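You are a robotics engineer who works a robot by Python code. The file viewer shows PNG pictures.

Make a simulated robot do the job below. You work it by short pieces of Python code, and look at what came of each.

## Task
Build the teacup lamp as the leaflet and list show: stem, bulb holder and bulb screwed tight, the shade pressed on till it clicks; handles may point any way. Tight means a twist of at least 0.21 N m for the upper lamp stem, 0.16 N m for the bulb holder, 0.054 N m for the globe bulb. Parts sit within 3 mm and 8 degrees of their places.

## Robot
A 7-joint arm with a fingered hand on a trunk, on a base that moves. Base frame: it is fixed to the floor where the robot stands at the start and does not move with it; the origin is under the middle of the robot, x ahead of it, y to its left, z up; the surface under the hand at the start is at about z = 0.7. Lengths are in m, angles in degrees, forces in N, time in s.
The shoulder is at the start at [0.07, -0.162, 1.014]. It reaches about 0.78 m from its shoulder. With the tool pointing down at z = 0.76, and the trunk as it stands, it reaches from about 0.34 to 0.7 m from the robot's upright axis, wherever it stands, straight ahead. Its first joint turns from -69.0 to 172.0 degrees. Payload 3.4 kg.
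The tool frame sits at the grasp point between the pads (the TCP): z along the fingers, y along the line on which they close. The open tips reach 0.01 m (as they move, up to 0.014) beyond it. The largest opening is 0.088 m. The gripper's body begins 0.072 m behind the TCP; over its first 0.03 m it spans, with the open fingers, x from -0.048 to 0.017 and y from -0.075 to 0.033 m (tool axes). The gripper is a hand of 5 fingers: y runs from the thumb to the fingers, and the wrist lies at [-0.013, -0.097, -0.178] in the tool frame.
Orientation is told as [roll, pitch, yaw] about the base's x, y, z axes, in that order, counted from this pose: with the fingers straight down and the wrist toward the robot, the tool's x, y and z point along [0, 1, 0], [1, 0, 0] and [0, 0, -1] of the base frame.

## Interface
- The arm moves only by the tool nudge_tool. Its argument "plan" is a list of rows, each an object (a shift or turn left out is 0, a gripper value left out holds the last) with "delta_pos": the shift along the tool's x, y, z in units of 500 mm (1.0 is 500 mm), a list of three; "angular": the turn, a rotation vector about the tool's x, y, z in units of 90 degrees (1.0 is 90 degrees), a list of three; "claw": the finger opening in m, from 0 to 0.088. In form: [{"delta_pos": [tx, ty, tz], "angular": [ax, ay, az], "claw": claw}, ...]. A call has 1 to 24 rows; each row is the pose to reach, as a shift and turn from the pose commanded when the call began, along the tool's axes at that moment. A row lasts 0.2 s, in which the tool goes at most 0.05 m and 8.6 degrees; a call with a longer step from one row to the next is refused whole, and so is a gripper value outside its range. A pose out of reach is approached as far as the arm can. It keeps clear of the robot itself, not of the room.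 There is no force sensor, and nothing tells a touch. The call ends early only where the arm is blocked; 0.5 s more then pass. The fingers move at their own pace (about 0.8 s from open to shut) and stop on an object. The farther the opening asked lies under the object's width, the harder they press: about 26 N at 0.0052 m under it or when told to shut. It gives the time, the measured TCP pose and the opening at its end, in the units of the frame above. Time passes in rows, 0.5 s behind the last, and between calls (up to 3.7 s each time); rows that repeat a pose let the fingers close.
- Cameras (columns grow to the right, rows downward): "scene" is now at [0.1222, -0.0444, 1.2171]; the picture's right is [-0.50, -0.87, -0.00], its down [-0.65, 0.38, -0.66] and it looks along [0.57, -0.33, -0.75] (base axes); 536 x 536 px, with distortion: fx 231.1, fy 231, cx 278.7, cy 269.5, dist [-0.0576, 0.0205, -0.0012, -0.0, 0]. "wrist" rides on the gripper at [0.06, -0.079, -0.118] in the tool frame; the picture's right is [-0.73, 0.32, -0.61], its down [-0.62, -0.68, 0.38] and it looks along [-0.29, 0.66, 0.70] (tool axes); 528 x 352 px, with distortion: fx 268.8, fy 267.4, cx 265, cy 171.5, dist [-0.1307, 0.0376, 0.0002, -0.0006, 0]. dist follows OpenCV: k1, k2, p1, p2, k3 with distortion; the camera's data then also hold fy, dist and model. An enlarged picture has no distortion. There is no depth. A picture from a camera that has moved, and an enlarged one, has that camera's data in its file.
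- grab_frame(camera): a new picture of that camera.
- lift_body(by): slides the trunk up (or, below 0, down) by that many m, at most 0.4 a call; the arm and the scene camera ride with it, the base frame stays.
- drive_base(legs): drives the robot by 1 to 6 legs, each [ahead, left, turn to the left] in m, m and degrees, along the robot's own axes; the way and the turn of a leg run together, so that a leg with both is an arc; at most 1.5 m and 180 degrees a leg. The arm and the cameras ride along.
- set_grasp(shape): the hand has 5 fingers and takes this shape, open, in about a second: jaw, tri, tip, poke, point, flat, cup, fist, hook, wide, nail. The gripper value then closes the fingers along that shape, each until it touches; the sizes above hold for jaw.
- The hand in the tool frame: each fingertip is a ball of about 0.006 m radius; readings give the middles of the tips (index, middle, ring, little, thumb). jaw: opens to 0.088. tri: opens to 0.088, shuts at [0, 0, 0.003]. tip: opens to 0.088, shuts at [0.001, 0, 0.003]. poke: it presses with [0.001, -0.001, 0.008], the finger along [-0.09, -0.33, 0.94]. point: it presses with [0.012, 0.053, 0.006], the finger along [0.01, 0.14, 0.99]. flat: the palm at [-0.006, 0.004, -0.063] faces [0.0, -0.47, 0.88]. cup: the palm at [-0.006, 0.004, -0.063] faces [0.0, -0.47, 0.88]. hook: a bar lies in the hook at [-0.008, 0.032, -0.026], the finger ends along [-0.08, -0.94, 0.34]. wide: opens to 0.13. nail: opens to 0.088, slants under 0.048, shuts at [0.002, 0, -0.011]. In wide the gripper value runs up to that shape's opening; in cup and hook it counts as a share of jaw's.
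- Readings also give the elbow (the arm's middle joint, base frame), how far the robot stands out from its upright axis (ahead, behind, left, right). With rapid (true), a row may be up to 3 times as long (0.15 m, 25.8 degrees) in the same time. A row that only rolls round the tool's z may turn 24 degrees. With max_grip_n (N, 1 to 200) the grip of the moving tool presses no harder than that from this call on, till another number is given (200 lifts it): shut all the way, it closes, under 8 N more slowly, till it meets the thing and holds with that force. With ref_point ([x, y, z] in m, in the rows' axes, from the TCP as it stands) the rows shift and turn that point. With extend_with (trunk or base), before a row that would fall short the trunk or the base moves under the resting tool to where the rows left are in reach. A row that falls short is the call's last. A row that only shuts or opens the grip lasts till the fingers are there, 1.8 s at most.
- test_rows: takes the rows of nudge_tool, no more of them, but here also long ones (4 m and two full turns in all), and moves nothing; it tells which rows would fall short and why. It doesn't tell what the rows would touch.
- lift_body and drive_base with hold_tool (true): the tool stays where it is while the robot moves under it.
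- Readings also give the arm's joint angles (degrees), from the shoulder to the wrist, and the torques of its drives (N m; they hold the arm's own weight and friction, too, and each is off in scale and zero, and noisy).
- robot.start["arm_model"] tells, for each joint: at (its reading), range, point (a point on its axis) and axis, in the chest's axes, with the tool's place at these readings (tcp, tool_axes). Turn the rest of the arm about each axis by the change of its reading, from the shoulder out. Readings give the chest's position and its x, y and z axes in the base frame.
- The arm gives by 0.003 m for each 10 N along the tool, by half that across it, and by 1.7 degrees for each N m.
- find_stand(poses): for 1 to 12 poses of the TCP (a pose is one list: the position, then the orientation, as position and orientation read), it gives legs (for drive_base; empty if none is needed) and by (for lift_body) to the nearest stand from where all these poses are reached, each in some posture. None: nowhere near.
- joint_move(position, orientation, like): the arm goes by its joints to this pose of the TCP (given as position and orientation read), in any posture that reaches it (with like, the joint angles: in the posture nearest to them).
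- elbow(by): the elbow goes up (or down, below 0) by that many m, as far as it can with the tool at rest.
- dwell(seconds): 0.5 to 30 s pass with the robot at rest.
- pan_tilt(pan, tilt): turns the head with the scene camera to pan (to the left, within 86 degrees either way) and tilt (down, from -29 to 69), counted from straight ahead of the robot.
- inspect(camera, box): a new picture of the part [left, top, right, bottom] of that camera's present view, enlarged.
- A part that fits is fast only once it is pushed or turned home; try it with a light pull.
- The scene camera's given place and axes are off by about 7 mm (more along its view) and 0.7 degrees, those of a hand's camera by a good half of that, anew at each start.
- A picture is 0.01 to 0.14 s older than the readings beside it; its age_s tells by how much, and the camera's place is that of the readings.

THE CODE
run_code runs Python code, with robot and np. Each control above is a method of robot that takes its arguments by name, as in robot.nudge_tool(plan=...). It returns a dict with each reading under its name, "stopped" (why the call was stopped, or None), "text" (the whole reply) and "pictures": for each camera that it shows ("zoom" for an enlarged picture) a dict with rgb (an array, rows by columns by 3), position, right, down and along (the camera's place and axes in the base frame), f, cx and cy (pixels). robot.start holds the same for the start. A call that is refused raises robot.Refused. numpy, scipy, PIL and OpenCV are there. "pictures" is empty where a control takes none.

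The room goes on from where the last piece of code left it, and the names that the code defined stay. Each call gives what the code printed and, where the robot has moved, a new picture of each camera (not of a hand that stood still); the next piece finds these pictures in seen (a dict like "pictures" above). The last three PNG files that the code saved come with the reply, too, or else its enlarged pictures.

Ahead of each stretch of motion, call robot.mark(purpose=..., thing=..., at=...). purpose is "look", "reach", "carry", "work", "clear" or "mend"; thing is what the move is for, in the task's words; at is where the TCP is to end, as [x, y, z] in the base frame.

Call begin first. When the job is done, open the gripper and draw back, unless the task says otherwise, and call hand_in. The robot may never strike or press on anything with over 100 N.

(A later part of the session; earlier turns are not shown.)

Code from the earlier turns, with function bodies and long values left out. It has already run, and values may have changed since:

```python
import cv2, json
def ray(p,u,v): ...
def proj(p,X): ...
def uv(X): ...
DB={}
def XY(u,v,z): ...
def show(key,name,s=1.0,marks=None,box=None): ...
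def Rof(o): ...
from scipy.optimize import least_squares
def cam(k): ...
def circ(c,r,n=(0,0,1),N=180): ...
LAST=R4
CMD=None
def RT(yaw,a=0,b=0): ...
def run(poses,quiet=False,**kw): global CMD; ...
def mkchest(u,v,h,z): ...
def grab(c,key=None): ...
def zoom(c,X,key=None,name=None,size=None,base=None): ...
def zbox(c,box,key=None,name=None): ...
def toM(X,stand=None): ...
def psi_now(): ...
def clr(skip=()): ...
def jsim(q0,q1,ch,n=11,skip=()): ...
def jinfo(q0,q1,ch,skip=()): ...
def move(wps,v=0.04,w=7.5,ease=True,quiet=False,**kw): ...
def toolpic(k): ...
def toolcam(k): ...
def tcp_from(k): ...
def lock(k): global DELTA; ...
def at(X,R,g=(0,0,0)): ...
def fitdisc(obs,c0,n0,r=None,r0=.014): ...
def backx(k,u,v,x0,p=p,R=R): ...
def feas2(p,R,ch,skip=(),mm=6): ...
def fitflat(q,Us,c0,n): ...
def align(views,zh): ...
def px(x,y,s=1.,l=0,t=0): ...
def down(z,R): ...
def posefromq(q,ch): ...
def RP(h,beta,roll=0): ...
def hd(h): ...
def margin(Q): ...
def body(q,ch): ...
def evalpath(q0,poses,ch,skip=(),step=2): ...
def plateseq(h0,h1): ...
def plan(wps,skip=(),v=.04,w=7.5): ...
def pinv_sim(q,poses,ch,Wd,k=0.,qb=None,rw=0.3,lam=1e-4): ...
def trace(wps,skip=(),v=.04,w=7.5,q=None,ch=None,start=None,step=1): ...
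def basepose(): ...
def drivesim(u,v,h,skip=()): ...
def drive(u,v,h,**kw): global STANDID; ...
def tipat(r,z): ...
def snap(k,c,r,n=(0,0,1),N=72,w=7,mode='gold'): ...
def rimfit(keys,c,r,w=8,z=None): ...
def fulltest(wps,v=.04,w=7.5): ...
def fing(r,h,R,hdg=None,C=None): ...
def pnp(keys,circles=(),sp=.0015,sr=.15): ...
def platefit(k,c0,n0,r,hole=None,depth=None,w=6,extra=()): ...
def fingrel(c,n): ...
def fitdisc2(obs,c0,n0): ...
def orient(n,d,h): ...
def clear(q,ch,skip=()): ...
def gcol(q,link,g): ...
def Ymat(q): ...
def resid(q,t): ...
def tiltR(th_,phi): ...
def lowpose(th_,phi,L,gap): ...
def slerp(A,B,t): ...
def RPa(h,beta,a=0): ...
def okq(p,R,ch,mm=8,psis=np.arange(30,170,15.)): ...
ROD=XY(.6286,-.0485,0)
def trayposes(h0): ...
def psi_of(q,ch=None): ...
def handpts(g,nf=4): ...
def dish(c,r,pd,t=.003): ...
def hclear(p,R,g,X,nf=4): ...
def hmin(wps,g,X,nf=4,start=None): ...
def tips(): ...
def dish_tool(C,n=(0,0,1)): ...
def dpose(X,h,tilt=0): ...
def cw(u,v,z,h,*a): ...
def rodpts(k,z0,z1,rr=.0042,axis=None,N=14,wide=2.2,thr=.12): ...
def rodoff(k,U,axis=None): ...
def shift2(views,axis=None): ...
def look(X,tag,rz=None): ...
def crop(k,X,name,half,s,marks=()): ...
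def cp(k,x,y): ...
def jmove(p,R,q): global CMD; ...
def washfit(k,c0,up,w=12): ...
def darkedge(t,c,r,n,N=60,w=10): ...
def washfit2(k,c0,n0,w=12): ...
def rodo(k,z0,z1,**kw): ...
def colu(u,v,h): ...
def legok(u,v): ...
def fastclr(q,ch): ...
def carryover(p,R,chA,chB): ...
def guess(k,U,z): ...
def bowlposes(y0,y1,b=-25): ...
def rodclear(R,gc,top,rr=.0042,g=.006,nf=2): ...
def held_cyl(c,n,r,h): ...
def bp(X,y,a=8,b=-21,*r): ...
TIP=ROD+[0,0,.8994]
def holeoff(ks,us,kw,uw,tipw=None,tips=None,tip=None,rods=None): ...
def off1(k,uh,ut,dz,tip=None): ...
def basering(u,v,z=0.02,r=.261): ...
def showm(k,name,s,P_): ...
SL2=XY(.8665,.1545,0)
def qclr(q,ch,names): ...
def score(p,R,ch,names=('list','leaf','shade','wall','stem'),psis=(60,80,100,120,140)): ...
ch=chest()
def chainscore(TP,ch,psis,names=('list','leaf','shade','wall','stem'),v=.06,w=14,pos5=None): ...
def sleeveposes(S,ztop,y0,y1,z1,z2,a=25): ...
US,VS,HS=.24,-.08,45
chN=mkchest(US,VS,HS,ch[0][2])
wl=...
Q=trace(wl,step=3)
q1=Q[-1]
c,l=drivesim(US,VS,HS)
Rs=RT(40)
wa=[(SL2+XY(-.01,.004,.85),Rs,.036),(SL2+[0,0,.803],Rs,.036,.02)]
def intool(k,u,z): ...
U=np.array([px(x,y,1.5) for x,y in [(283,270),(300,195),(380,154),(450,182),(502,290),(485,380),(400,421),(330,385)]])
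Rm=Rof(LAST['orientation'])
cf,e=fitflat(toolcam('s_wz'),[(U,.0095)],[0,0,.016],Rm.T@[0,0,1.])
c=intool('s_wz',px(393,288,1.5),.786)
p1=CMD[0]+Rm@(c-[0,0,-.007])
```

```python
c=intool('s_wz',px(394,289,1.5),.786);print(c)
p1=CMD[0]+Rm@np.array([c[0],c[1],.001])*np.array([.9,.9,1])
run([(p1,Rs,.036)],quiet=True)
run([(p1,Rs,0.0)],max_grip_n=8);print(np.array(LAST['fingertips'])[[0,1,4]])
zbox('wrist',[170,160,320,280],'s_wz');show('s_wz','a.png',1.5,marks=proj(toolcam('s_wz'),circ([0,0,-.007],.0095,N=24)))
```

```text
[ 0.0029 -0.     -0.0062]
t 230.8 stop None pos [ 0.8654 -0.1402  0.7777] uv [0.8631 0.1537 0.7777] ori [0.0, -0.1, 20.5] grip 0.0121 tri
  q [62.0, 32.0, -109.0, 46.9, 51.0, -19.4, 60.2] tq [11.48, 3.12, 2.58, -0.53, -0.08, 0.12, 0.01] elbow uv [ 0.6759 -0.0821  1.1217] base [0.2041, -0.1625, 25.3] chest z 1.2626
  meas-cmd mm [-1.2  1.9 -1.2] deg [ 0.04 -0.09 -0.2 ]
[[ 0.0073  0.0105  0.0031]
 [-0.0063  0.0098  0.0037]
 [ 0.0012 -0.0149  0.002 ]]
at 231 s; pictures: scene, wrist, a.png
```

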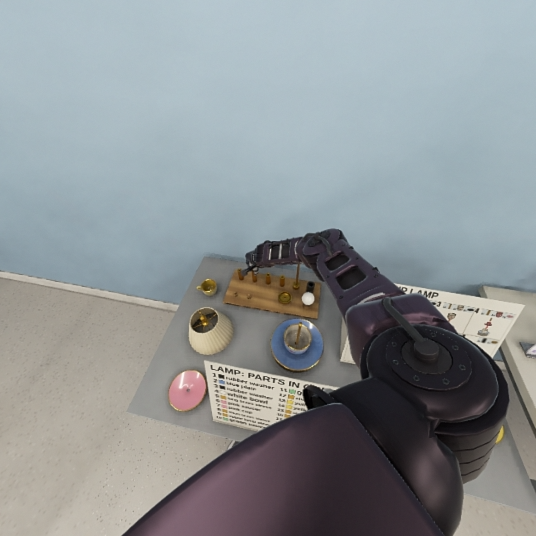

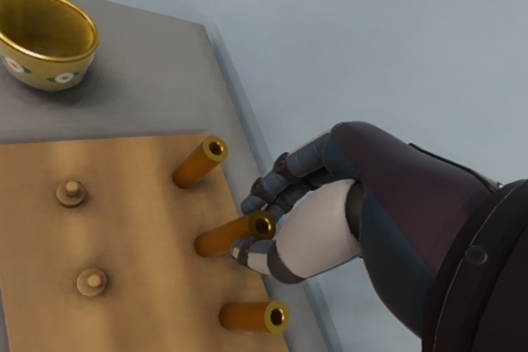

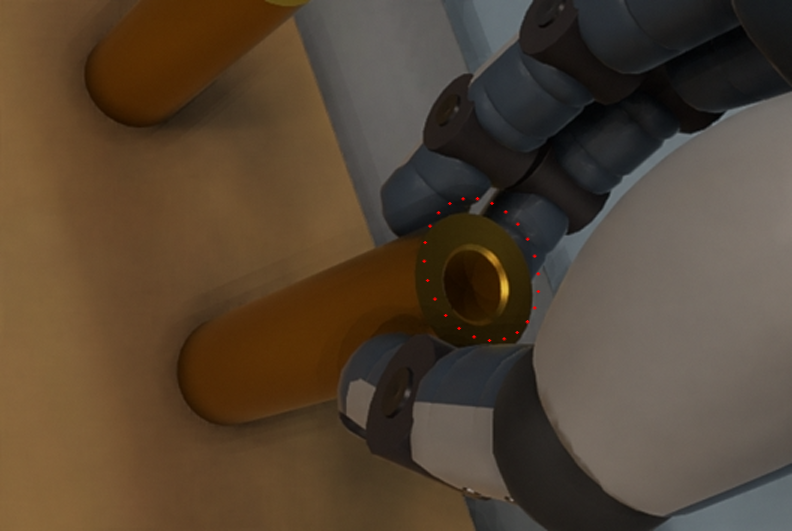

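```python
robot.mark(purpose='carry',thing='long brass sleeve',at=[float(x) for x in ROD+[0,0,.815]])
move([(p1+[0,0,.05],Rs,0.0,.012)]);print(np.array(LAST['fingertips'])[[0,1,4]])
look(SL2+[0,0,.80],'s')
zbox('wrist',[170,160,320,280],'s_wz');show('s_wz','a.png',1.5,marks=proj(toolcam('s_wz'),np.vstack([circ([0,-.002,-.008],.0095,N=24),circ([0,-.002,.068],.0095,N=24)])));show('s_sz','b.png',1.5)
```

```text
t 232.5 stop None pos [ 0.8664 -0.1414  0.8276] uv [0.8644 0.1529 0.8276] ori [0.0, -0.1, 20.5] grip 0.0113 tri
  q [68.7, 38.8, -109.4, 61.0, 47.8, -26.5, 64.0] tq [12.9, 2.89, 3.31, -0.28, -0.11, 0.19, -0.05] elbow uv [ 0.6982 -0.1043  1.1602] base [0.2041, -0.1625, 25.3] chest z 1.263
  meas-cmd mm [-0.2  0.7 -1.3] deg [ 0.04 -0.09 -0.2 ]
[[ 0.0084  0.0087  0.0026]
 [-0.0083  0.0101  0.0028]
 [-0.0005 -0.0152  0.0016]]
at 233 s; pictures: scene, wrist, a.png, b.png
```

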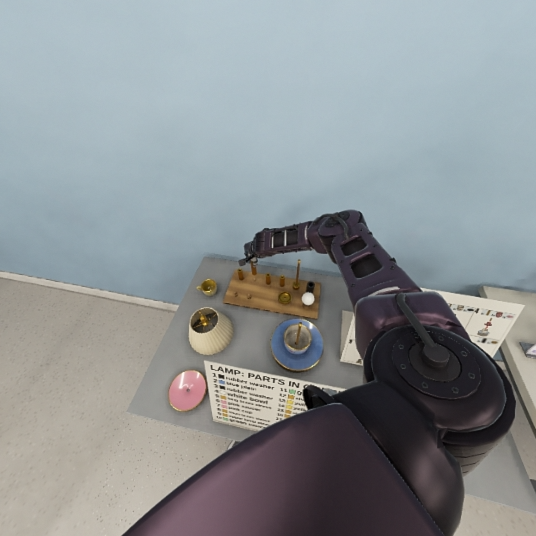

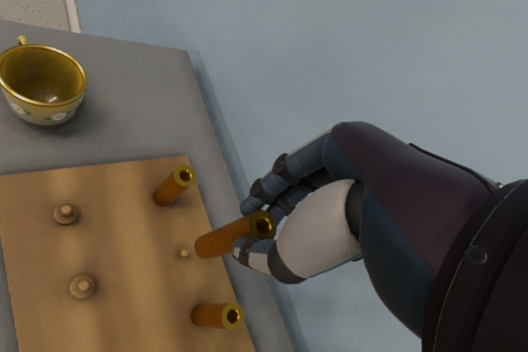

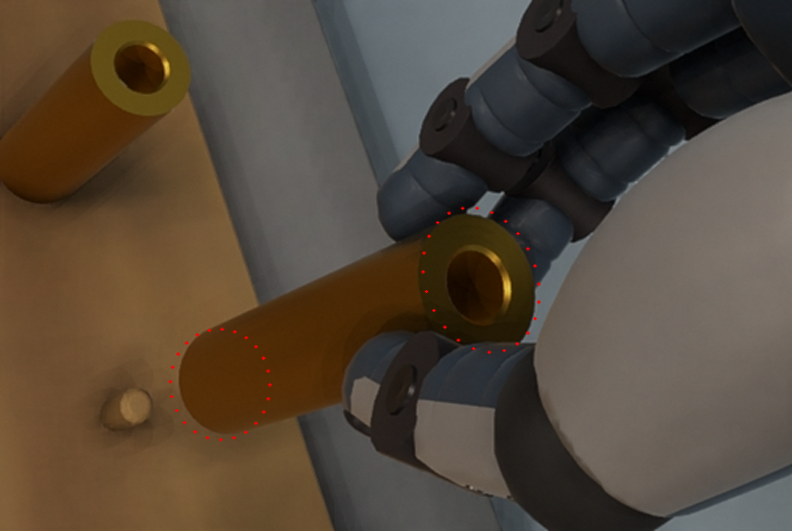

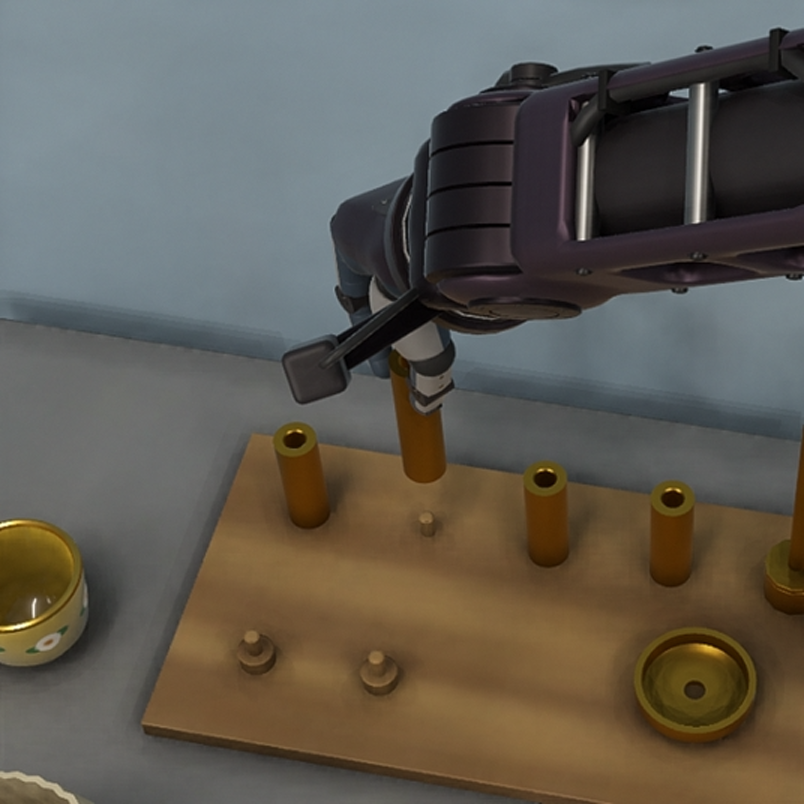

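```python
gB=np.array([-.0005,-.002,.067]);HELD=np.vstack([circ(gB-[0,0,z],.0095,N=8) for z in (0,.03,.06)])
R1=RT(130)
wc=[(XY(.84,.135,.89),RT(48),0.0),(XY(.76,.065,.965),RT(80),0.0),(XY(.67,-.01,.99),RT(115),0.0),(TIP+[0,0,.011]-R1@gB,R1,0.0,.025)]
trace(wc,step=3,w=8.5,skip=('sl',));print(fulltest(wc,w=8.5))
move(wc,w=8.3,max_grip_n=7);print(np.array(LAST['fingertips'])[[0,1,4]])
look(TIP+[0,0,.01],'r')
show('r_wz','a.png',1.5,marks=proj(cam('r_wz'),TIP));show('r_sz','b.png',1.5,marks=proj(cam('r_sz'),TIP))
```

```text
[0.85  0.142 0.864] [  74.   46. -110.   74.   48.  -29.   61.] [(0.083, 'wall', 'palm2'), (0.118, 'stem', 'wrist')]
[0.792 0.093 0.935] [  90.   63. -120.   99.   62.  -25.   33.] [(0.12, 'stem', 'held'), (0.137, 'wall', 'palm2')]
[0.728 0.038 0.974] [ 100.   76. -125.  113.   94.  -29.  -19.] [(0.117, 'lamp', 'held'), (0.129, 'bowl', 'held')]
[ 0.664 -0.015  0.987] [ 101.   86. -124.  122.  109.  -43.  -52.] [(0.04, 'lamp', 'held'), (0.115, 'bowl', 'held')]
[ 0.627 -0.047  0.977] [ 100.   90. -125.  126.  110.  -49.  -66.] [(0.011, 'lamp', 'held'), (0.111, 'bowl', 'held')]
every row is in reach
t 236.7 stop None pos [ 0.5768 -0.2514  0.9764] uv [ 0.6275 -0.0466  0.9764] ori [-0.1, -0.1, 110.4] grip 0.0116 tri
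  q [92.5, 89.9, -117.2, 126.4, 109.8, -48.4, -64.4] tq [3.94, -0.5, 4.06, 1.01, 0.48, 0.13, -0.04] elbow uv [ 0.6445 -0.3531  1.2481] base [0.2041, -0.1625, 25.3] chest z 1.2633
  meas-cmd mm [ 0.7  0.4 -1. ] deg [ 0.13 -0.06 -0.3 ]
[[ 0.0084  0.0087  0.0026]
 [-0.0066  0.009   0.0025]
 [ 0.0016 -0.015   0.0019]]
at 237 s; pictures: scene, wrist, a.png, b.png
```

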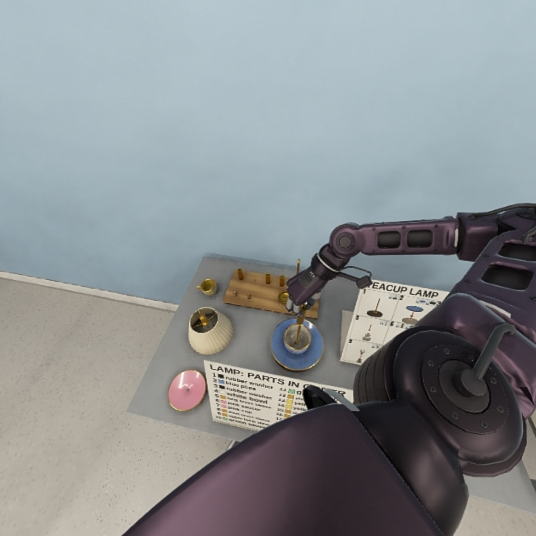

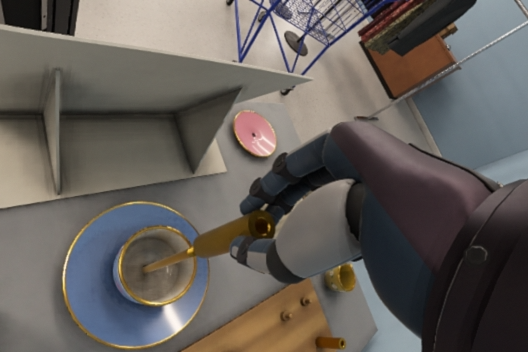

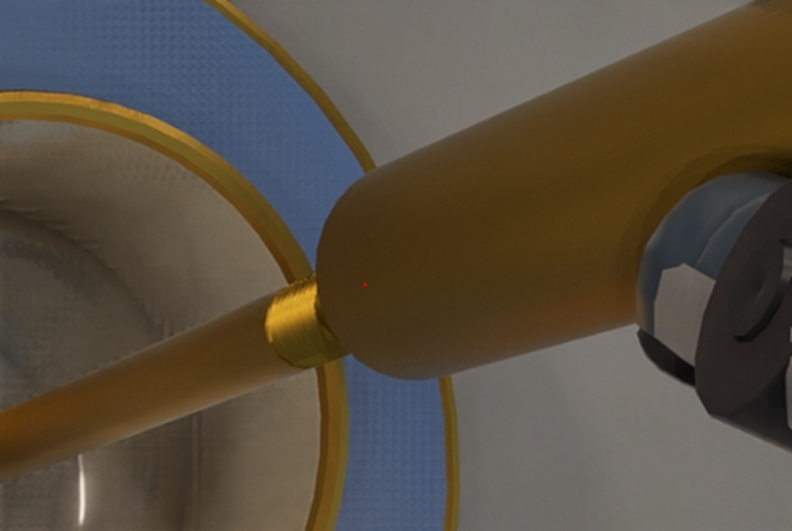

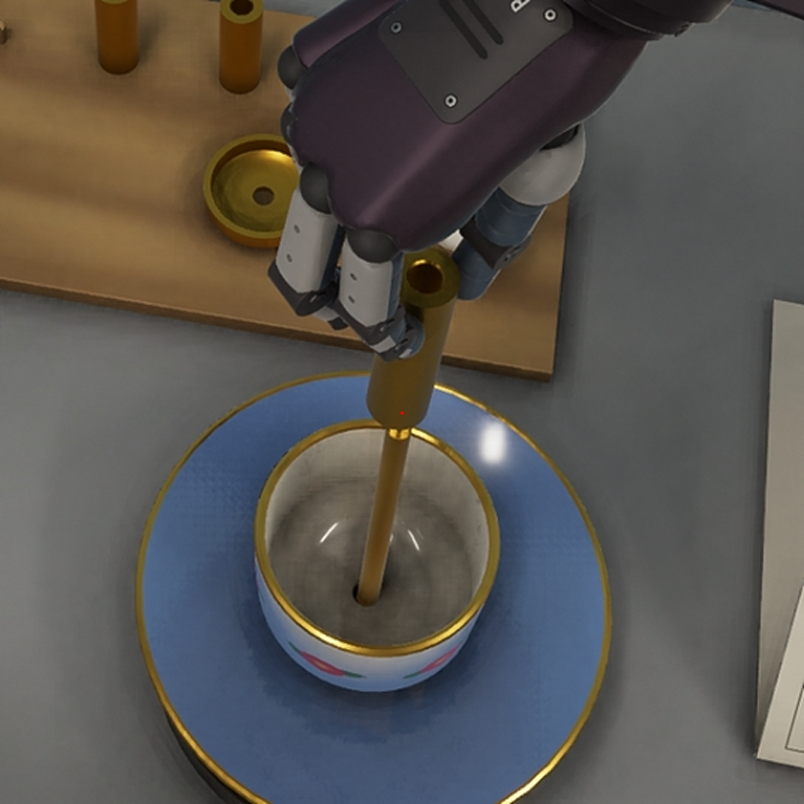

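```python
EDG={}
def edgeline(k,p0,p1,w=4,N=25):
    im=cv2.GaussianBlur(DB[k]['rgb'].astype(np.float32),(0,0),.9);p0,p1=np.array(p0,float),np.array(p1,float)
    t=(p1-p0)/np.linalg.norm(p1-p0);n=np.array([t[1],-t[0]]);s=np.arange(-w,w+.01,.2);A=[];ts=np.linspace(0,1,N)
    for a in ts:
        P_=(p0+a*(p1-p0)+s[:,None]*n).astype(np.float32);g=cv2.remap(im,P_[:,0][None],P_[:,1][None],cv2.INTER_LINEAR)[0]
        g=g/(g.sum(1,keepdims=True)+40)*2+g/400;d=np.linalg.norm(g[5:]-g[:-5],axis=1);i=d.argmax();lo,hi=max(i-6,0),i+7;wt=np.clip(d[lo:hi]-.6*d[i],0,None);A.append(wt@(s[:-5][lo:hi]+.5)/wt.sum())
    A=np.array(A);f=least_squares(lambda x:x[0]+(x[1]-x[0])*ts-A,[np.median(A)]*2,loss='cauchy',f_scale=.25).x
    a,b=p0+f[0]*n,p1+f[1]*n;EDG.setdefault(k,[]).extend(a+(b-a)*x for x in np.linspace(0,1,6));return a,b
def midplane(k,L1,L2,s=1.5,w=4):
    q=cam(k);ns=[]
    for L in (L1,L2):
        a,b=edgeline(k,px(*L[0],s),px(*L[1],s),w);n=np.cross(ray(q,*a)[1],ray(q,*b)[1]);ns.append(n/np.linalg.norm(n))
    if ns[0]@ns[1]<0: ns[1]=-ns[1]
    n=ns[0]+ns[1];return np.array(q['position']),n/np.linalg.norm(n)
def axis_at(pls,z):
    A=np.array([n[:2] for o,n in pls]);b=np.array([n@o-n[2]*z for o,n in pls]);return np.r_[np.linalg.lstsq(A,b,rcond=None)[0],z]
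def cmpaxes(P,Rr,z):
    d=axis_at(P,z)-axis_at(Rr,z);t=(axis_at(P,z+.01)-axis_at(P,z))/.01;tr=(axis_at(Rr,z+.01)-axis_at(Rr,z))/.01
    print('part - rod uv mm',(uv(d)*1000).round(2),'tilt uv deg',np.degrees(uv(t)[:2]).round(1),'rod',uv(axis_at(Rr,z)).round(4),np.degrees(uv(tr)[:2]).round(1));return d,t/np.linalg.norm(t)
EDG={}
Pp=[midplane('r_wz',[(385,165),(740,6)],[(460,375),(630,326)]),midplane('r_sz',[(368,405),(374,358)],[(431,412),(455,305)])]
Rr=[midplane('r_wz',[(5,411),(255,301)],[(5,477),(290,373)]),midplane('r_sz',[(358,590),(386,445)],[(379,595),(409,445)])]
d,t=cmpaxes(Pp,Rr,.909)
show('r_wz','a.png',1.5,marks=EDG['r_wz']);show('r_sz','b.png',3,marks=EDG['r_sz'],box=(170,150,370,430))
```

```text
part - rod uv mm [-1.3   1.85  0.  ] tilt uv deg [ 1.3 -1.5] rod [ 0.6303 -0.0485  0.909 ] [ 0.2 -0. ]
at 237 s; pictures: a.png, b.png
```

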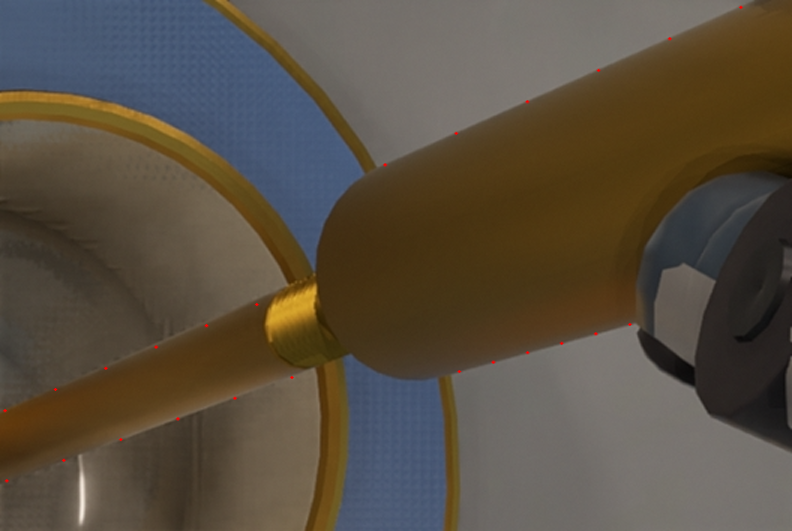

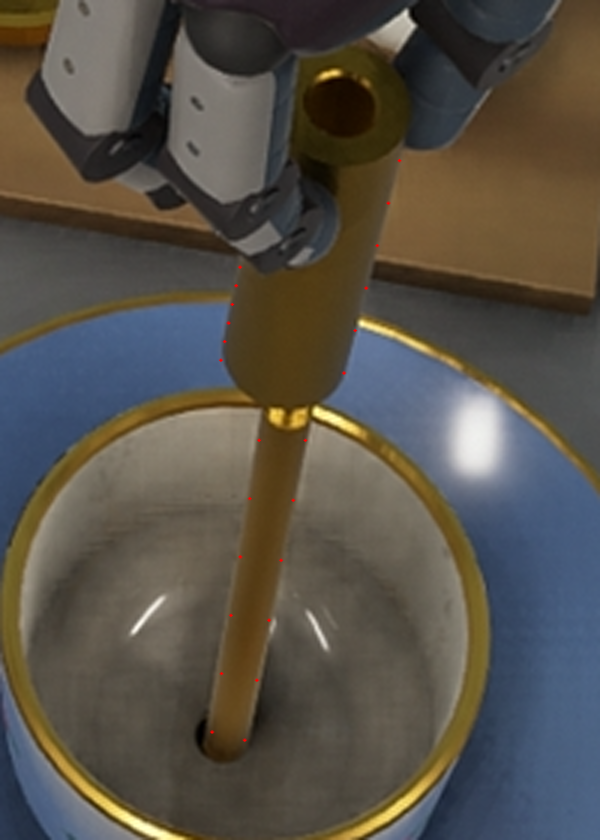

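```python
def cylplane(k,A,B,r,w=6):
    q=cam(k);o=np.array(q['position']);ax=(B-A)/np.linalg.norm(B-A);v=A-o;v=v-(v@ax)*ax;D=np.linalg.norm(v);v/=D;n=np.cross(ax,v);L=[]
    for sg in (1,-1):
        e=sg*n*r*np.sqrt(1-(r/D)**2)-v*r*r/D;L.append([proj(q,A+e),proj(q,B+e)])
    ns=[]
    for a,b in L:
        a,b=edgeline(k,a,b,w);a,b=edgeline(k,a,b,2);n=np.cross(ray(q,*a)[1],ray(q,*b)[1]);ns.append(n/np.linalg.norm(n))
    if ns[0]@ns[1]<0: ns[1]=-ns[1]
    n=ns[0]+ns[1];print('   %s width %.1f mm'%(k,1000*D*np.linalg.norm(ns[0]-ns[1])),end='');return o,n/np.linalg.norm(n)
def cylcheck(tag,bot,t,r,L=.03,rod=(.06,.022),rr=.00415,tip=None,ww=14,ws=5):
    global EDG;EDG={};tip=TIP if tip is None else tip
    Pp=[cylplane(tag+'_wz',bot+.003*t,bot+L*t,r,ww),cylplane(tag+'_sz',bot+.003*t,bot+L*t,r,ws)]
    Rr=[cylplane(tag+'_wz',tip-[0,0,rod[0]],tip-[0,0,rod[1]],rr,ww),cylplane(tag+'_sz',tip-[0,0,rod[0]],tip-[0,0,rod[1]],rr,ws)];print()
    show(tag+'_wz','a.png',1.5,marks=EDG[tag+'_wz']);u=proj(cam(tag+'_sz'),tip).astype(int);show(tag+'_sz','b.png',3,marks=EDG[tag+'_sz'],box=(u[0]-100,max(u[1]-130,0),u[0]+100,u[1]+130))
    return cmpaxes(Pp,Rr,bot[2])
p1=CMD[0]-d+[0,0,-.0075]
run([(p1+[0,0,.003],R1,0.0),(p1,R1,0.0)])
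look(TIP+[0,0,.003],'r')
d,t=cylcheck('r',TIP+[0,0,.003],t,.0093)
```

```text
t 237.4 stop None pos [ 0.577  -0.2523  0.9706] uv [ 0.628  -0.0474  0.9706] ori [-0.1, -0.1, 110.5] grip 0.0115 tri
  q [91.5, 89.4, -117.8, 125.6, 109.8, -47.2, -65.5] tq [3.84, -0.41, 3.68, 0.81, 0.5, 0.29, -0.05] elbow uv [ 0.644  -0.3482  1.2478] base [0.2041, -0.1625, 25.3] chest z 1.2633
  meas-cmd mm [0.3 1.7 0.7] deg [ 0.13 -0.06 -0.2 ]
   r_wz width 19.0 mm   r_sz width 10.7 mm   r_wz width 7.6 mm   r_sz width 24.6 mm
part - rod uv mm [-0.02  0.73  0.  ] tilt uv deg [ 1.5 -0.7] rod [ 0.6286 -0.0484  0.9024] [-0.4 -0.1]
at 237 s; pictures: scene, wrist, a.png, b.png
```

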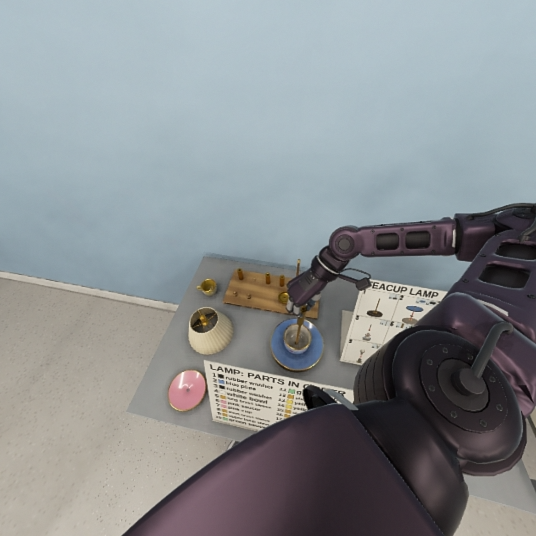

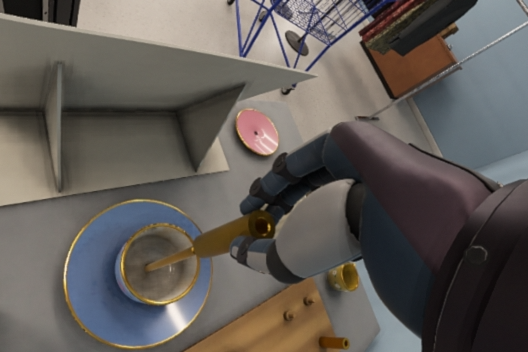

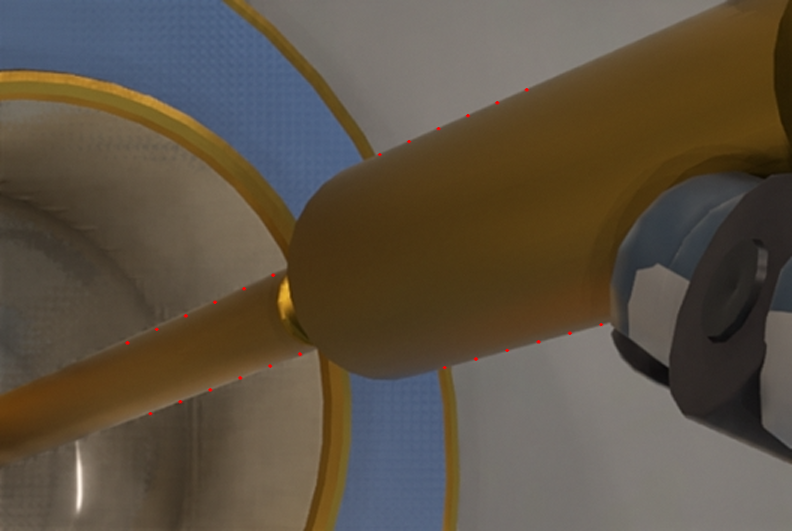

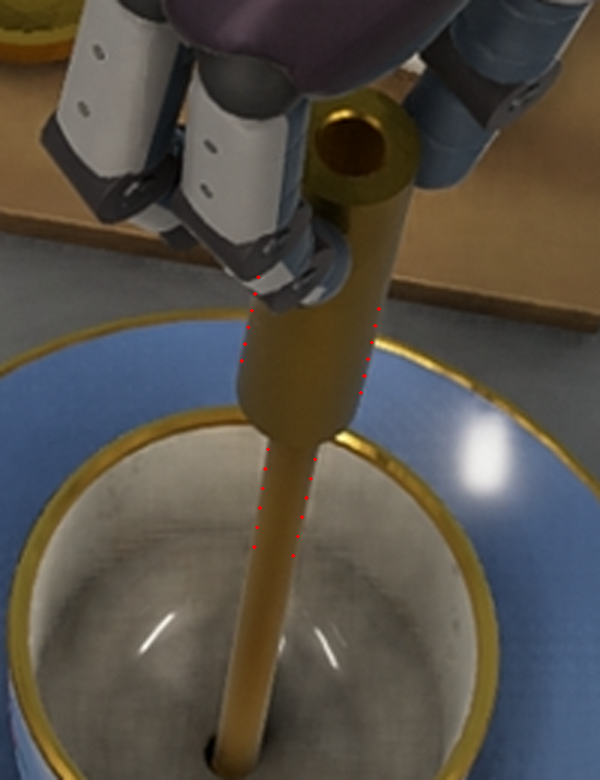

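```python
gS=np.array([.0005,-.003,.003])
for a in (10,15,20,25): print(a,rodclear(RT(130,a),gS,.09,g=.012))
p2=p1-d+[0,0,-.012]
move([(p2,R1,0.0,.005),(p2+XY(-.0012,.0005,-.045),R1,0.0,.012)]);print(np.array(LAST['fingertips'])[[0,1,4]])
look(TIP+[0,0,-.02],'r');show('r_sz','a.png',1.5);show('r_w','b.png',2)
```

```text
10 {'flange': 0.031, 'fingers': -0.0, 'palm': -0.01, 'cam': 0.071}
15 {'flange': 0.032, 'fingers': -0.0, 'palm': -0.003, 'cam': 0.069}
20 {'flange': 0.035, 'fingers': -0.0, 'palm': 0.004, 'cam': 0.067}
25 {'flange': 0.04, 'fingers': -0.0, 'palm': 0.01, 'cam': 0.066}
t 239.5 stop None pos [ 0.5743 -0.2524  0.9136] uv [ 0.6254 -0.0484  0.9136] ori [-0.1, -0.1, 110.5] grip 0.0112 tri
  q [83.0, 83.7, -122.0, 120.0, 110.0, -36.1, -72.2] tq [4.29, 0.9, 3.18, 1.23, 0.35, 0.15, -0.01] elbow uv [ 0.6628 -0.3257  1.2432] base [0.2041, -0.1625, 25.3] chest z 1.2633
  meas-cmd mm [-1.2  1.4  0.7] deg [ 0.13 -0.06 -0.2 ]
[[ 0.0084  0.0087  0.0026]
 [-0.0086  0.0089  0.0033]
 [ 0.0005 -0.0153  0.0016]]
at 240 s; pictures: scene, wrist, a.png, b.png
```

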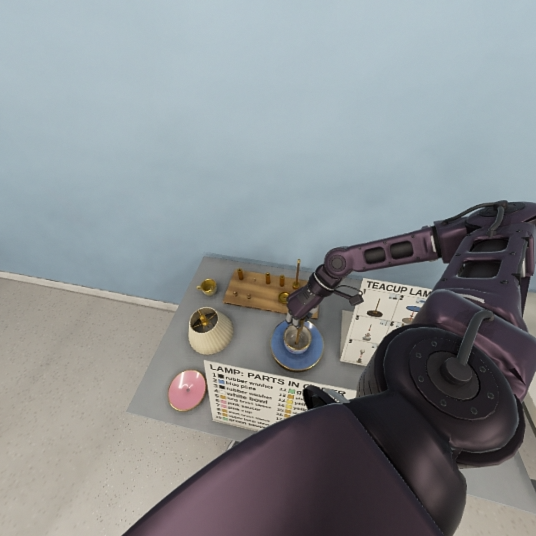

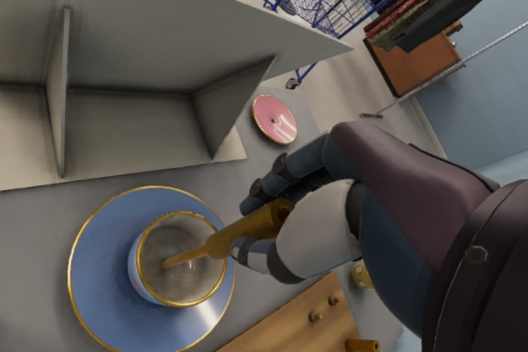

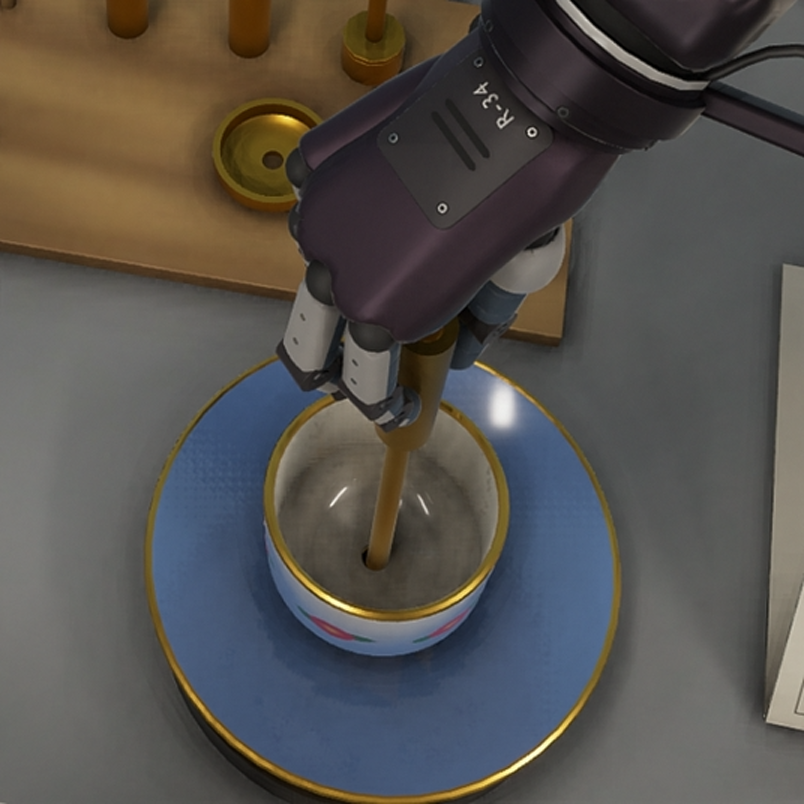

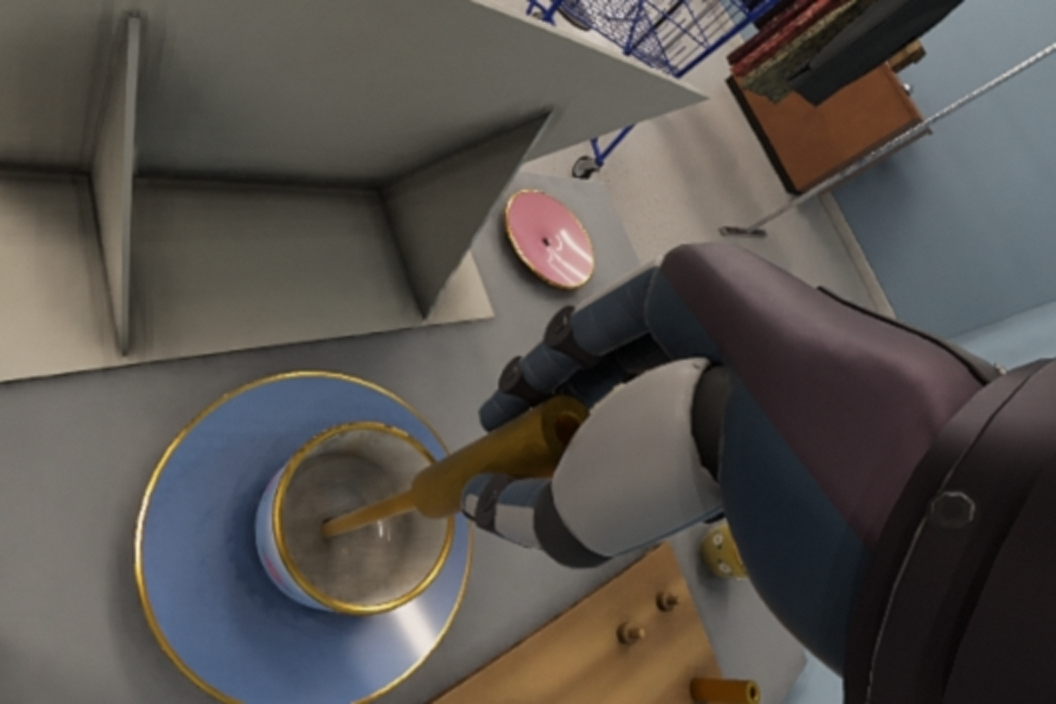

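```python
print(resid(np.array(LAST['joint angles']),LAST['joint torques']))
zoom('wrist',TIP+[0,0,-.035],'r_wz',base=DB['r_w'],size=130)
d,t=cylcheck('r',TIP+[0,0,-.034],np.array([0,0,1.]),.0095,L=.022,rod=(.12,.06),ww=10)
zbox('wrist',[190,160,320,280],'s_wz');show('s_wz','c.png',1.5,marks=proj(toolcam('s_wz'),np.vstack([circ([0,-.003,-.026],.0095,N=24),circ([0,-.002,.05],.0095,N=24)])))
```

```text
[-0.3205 -0.4396 -0.2466 -0.1009  0.0608  0.0243  0.0035]
   r_wz width 27.6 mm   r_sz width 50.5 mm   r_wz width 8.2 mm   r_sz width 6.6 mm
part - rod uv mm [ 0.57 -1.45  0.  ] tilt uv deg [-0.9 -1.4] rod [ 0.6287 -0.0482  0.8654] [0.1 0.2]
at 240 s; pictures: a.png, b.png, c.png
```

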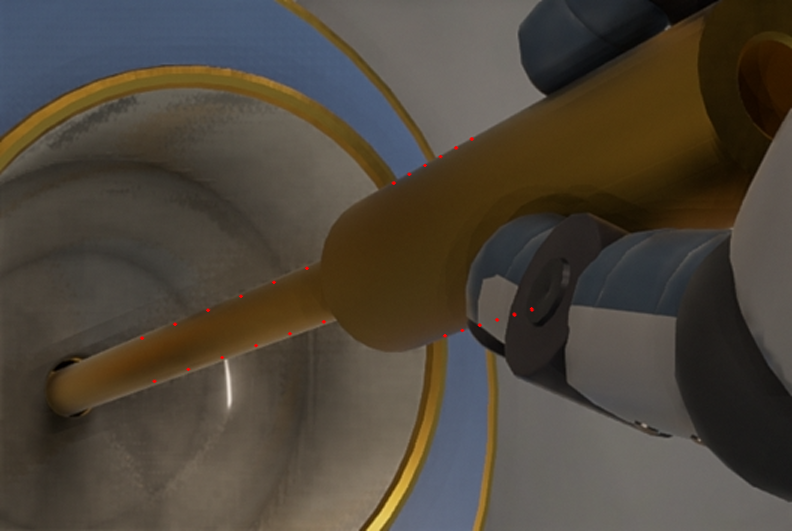

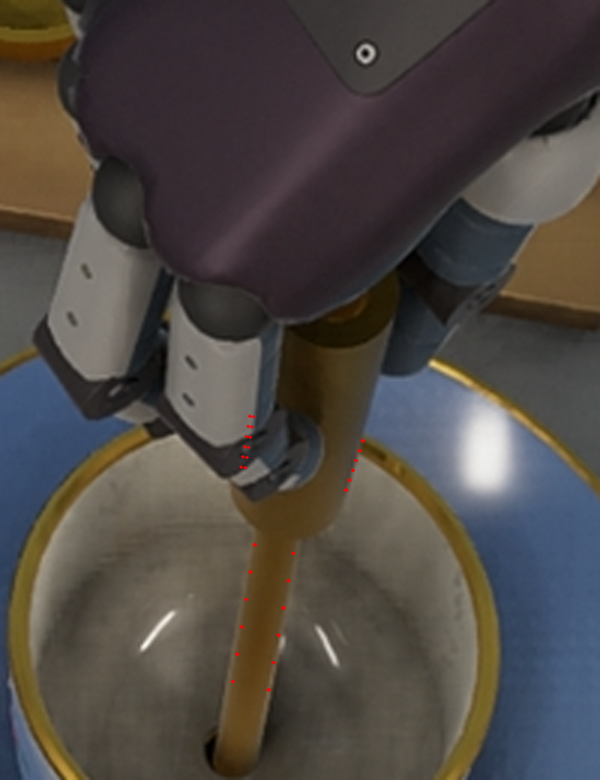

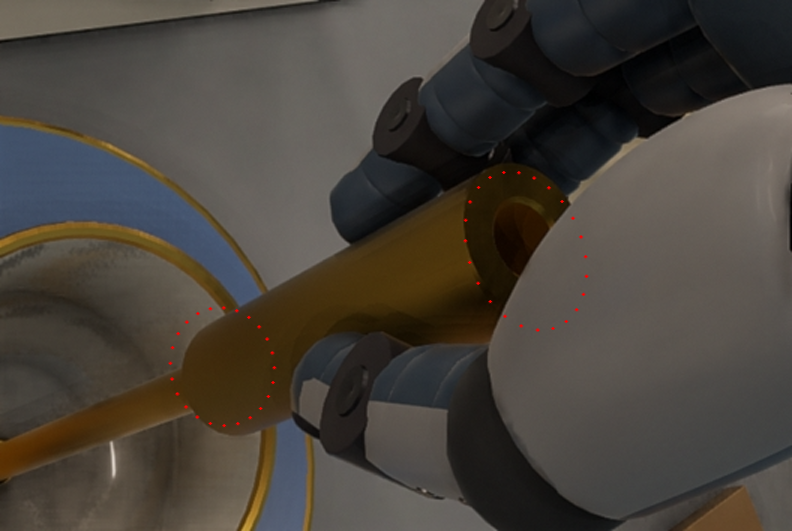

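```python
gw=CMD[0]+CMD[1]@gS+XY(.0005,0,0)
def sp(dz,a,*r): R=RT(130,a);return (gw+[0,0,dz]-R@gS,R)+r
w1=[sp(-.045,16,0.0,.012)]
trace(w1+[sp(-.075,24),sp(-.112,24)],step=2,skip=('lamp','bowl','plate'))
move(w1,w=4);print(np.array(LAST['fingertips'])[[0,1,4]])
look(TIP+[0,0,-.05],'r');zbox('wrist',[170,150,320,280],'s_wz');show('r_sz','a.png',1.5)
up=Rof(LAST['orientation']).T@[0,0,1.]
show('s_wz','b.png',1.5,marks=proj(toolcam('s_wz'),np.vstack([circ(gS+.030*up,.0095,up,N=24),circ(gS-.045*up,.0095,up,N=24)])))
```

```text
[ 0.627 -0.049  0.901] [  82.   80. -122.  115.  116.  -38.  -76.] [(0.109, 'leaf', 'fore'), (0.127, 'lbase', 'held')]
[ 0.628 -0.049  0.878] [  78.   73. -122.  106.  125.  -42.  -80.] [(0.094, 'leaf', 'fore'), (0.105, 'lbase', 'held')]
[ 0.628 -0.049  0.836] [  70.   63. -121.   91.  136.  -48.  -86.] [(0.067, 'lbase', 'held'), (0.073, 'leaf', 'fore')]
[ 0.628 -0.049  0.8  ] [  64.   58. -119.   82.  141.  -50.  -91.] [(0.043, 'lbase', 'held'), (0.06, 'leaf', 'fore')]
t 241.2 stop None pos [ 0.5755 -0.2531  0.866 ] uv [ 0.6268 -0.0487  0.866 ] ori [15.7, 0.1, 110.4] grip 0.0112 tri
  q [76.6, 70.0, -123.1, 102.3, 128.6, -43.1, -80.5] tq [6.51, 3.15, 2.61, 1.2, 0.32, -0.32, 0.08] elbow uv [ 0.6915 -0.2655  1.2167] base [0.2041, -0.1625, 25.3] chest z 1.2635
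  meas-cmd mm [-1.2  0.6 -1.6] deg [ 0.01 -0.32 -0.3 ]
[[ 0.0084  0.0087  0.0026]
 [-0.0086  0.0089  0.0033]
 [ 0.0005 -0.0153  0.0016]]
at 241 s; pictures: scene, wrist, a.png, b.png
```

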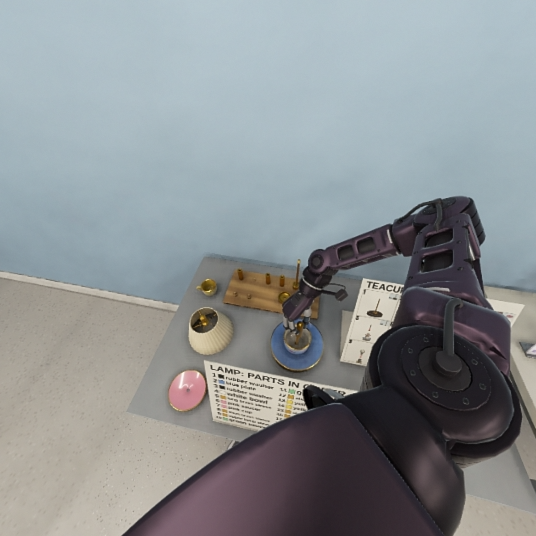

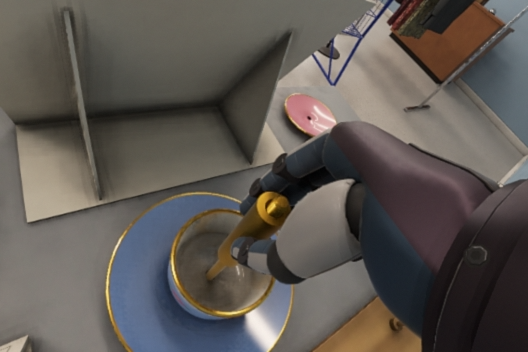

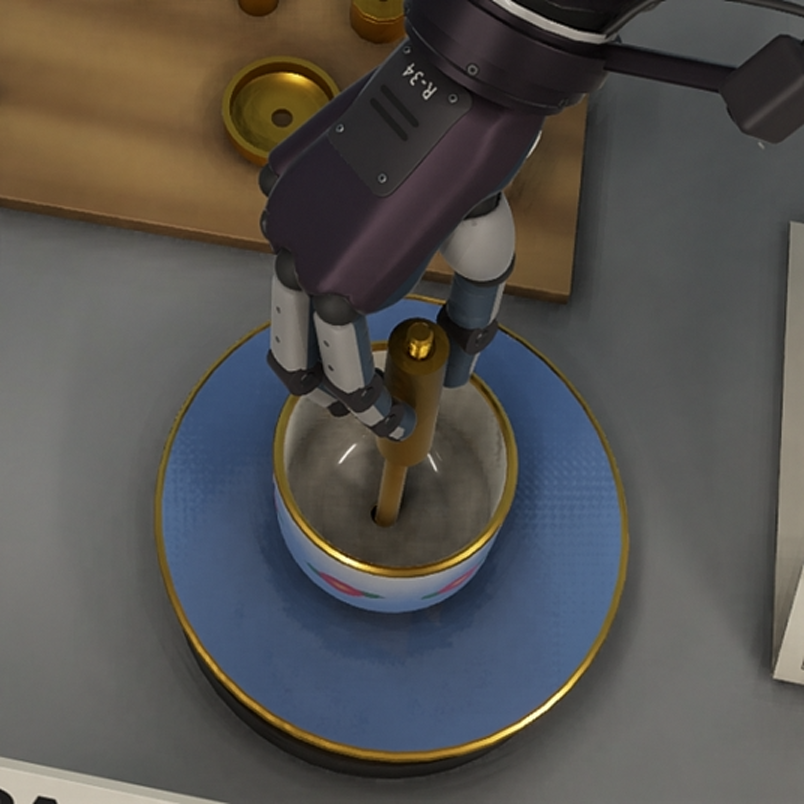

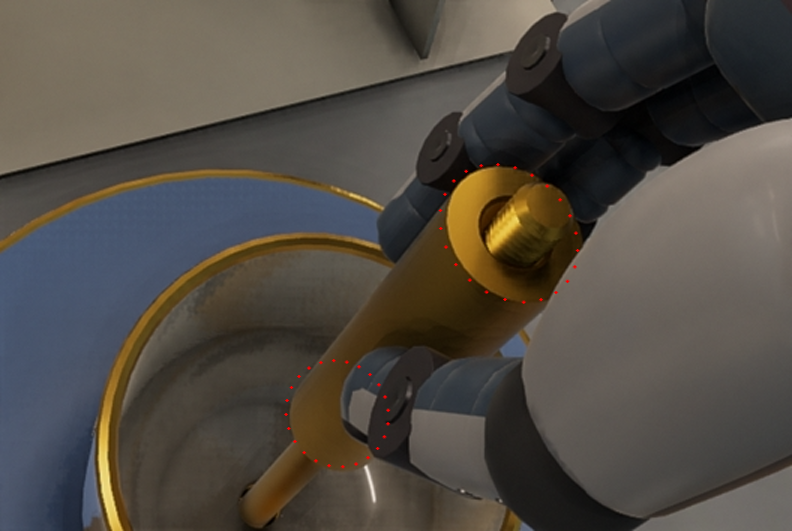

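```python
w2=[sp(-.072,24,0.0,.012),sp(-.110,24,0.0,.009)]
move(w2,w=4);print(np.array(LAST['fingertips'])[[0,1,4]],resid(np.array(LAST['joint angles']),LAST['joint torques']))
look(TIP+[0,0,-.07],'r');show('r_sz','c.png',1.2)
robot.mark(purpose='clear',thing='long brass sleeve',at=[float(x) for x in CMD[0]+[0,0,.06]])
run([(CMD[0],CMD[1],.027)]);HELD=None
look(TIP+[0,0,-.075],'r');show('r_sz','a.png',1.5,marks=proj(cam('r_sz'),circ(ROD+[0,0,.8225],.0095,N=16)));show('r_wz','b.png',1.5,marks=proj(cam('r_wz'),circ(ROD+[0,0,.8225],.0095,N=24)))
```

```text
t 243.5 stop None pos [ 0.5775 -0.2524  0.8006] uv [ 0.6285 -0.0473  0.8006] ori [23.7, 0.1, 110.5] grip 0.0103 tri
  q [60.9, 58.5, -115.2, 82.3, 137.5, -49.5, -88.9] tq [7.64, 4.0, 2.84, 0.78, 0.37, -0.25, 0.06] elbow uv [ 0.6918 -0.2188  1.1683] base [0.2041, -0.1625, 25.3] chest z 1.2675
  meas-cmd mm [ 0.4  1.2 -1.8] deg [ 0.01 -0.32 -0.2 ]
[[ 0.0078  0.0084  0.0038]
 [-0.0076  0.0102  0.004 ]
 [ 0.0002 -0.0158  0.003 ]] [-0.0018 -0.3426  0.0879  0.075   0.0069  0.1379  0.0681]
t 244.8 stop None pos [ 0.5777 -0.2525  0.8009] uv [ 0.6287 -0.0474  0.8009] ori [23.8, 0.1, 110.6] grip 0.0268 tri
  q [61.0, 58.5, -115.2, 82.4, 137.4, -49.5, -88.8] tq [7.58, 4.16, 2.87, 0.6, 0.48, -0.31, -0.02] elbow uv [ 0.6918 -0.2188  1.1683] base [0.2041, -0.1625, 25.3] chest z 1.2675
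  meas-cmd mm [ 0.6  1.1 -1.5] deg [-0.02 -0.22 -0.1 ]
at 245 s; pictures: scene, wrist, c.png, a.png, b.png
```

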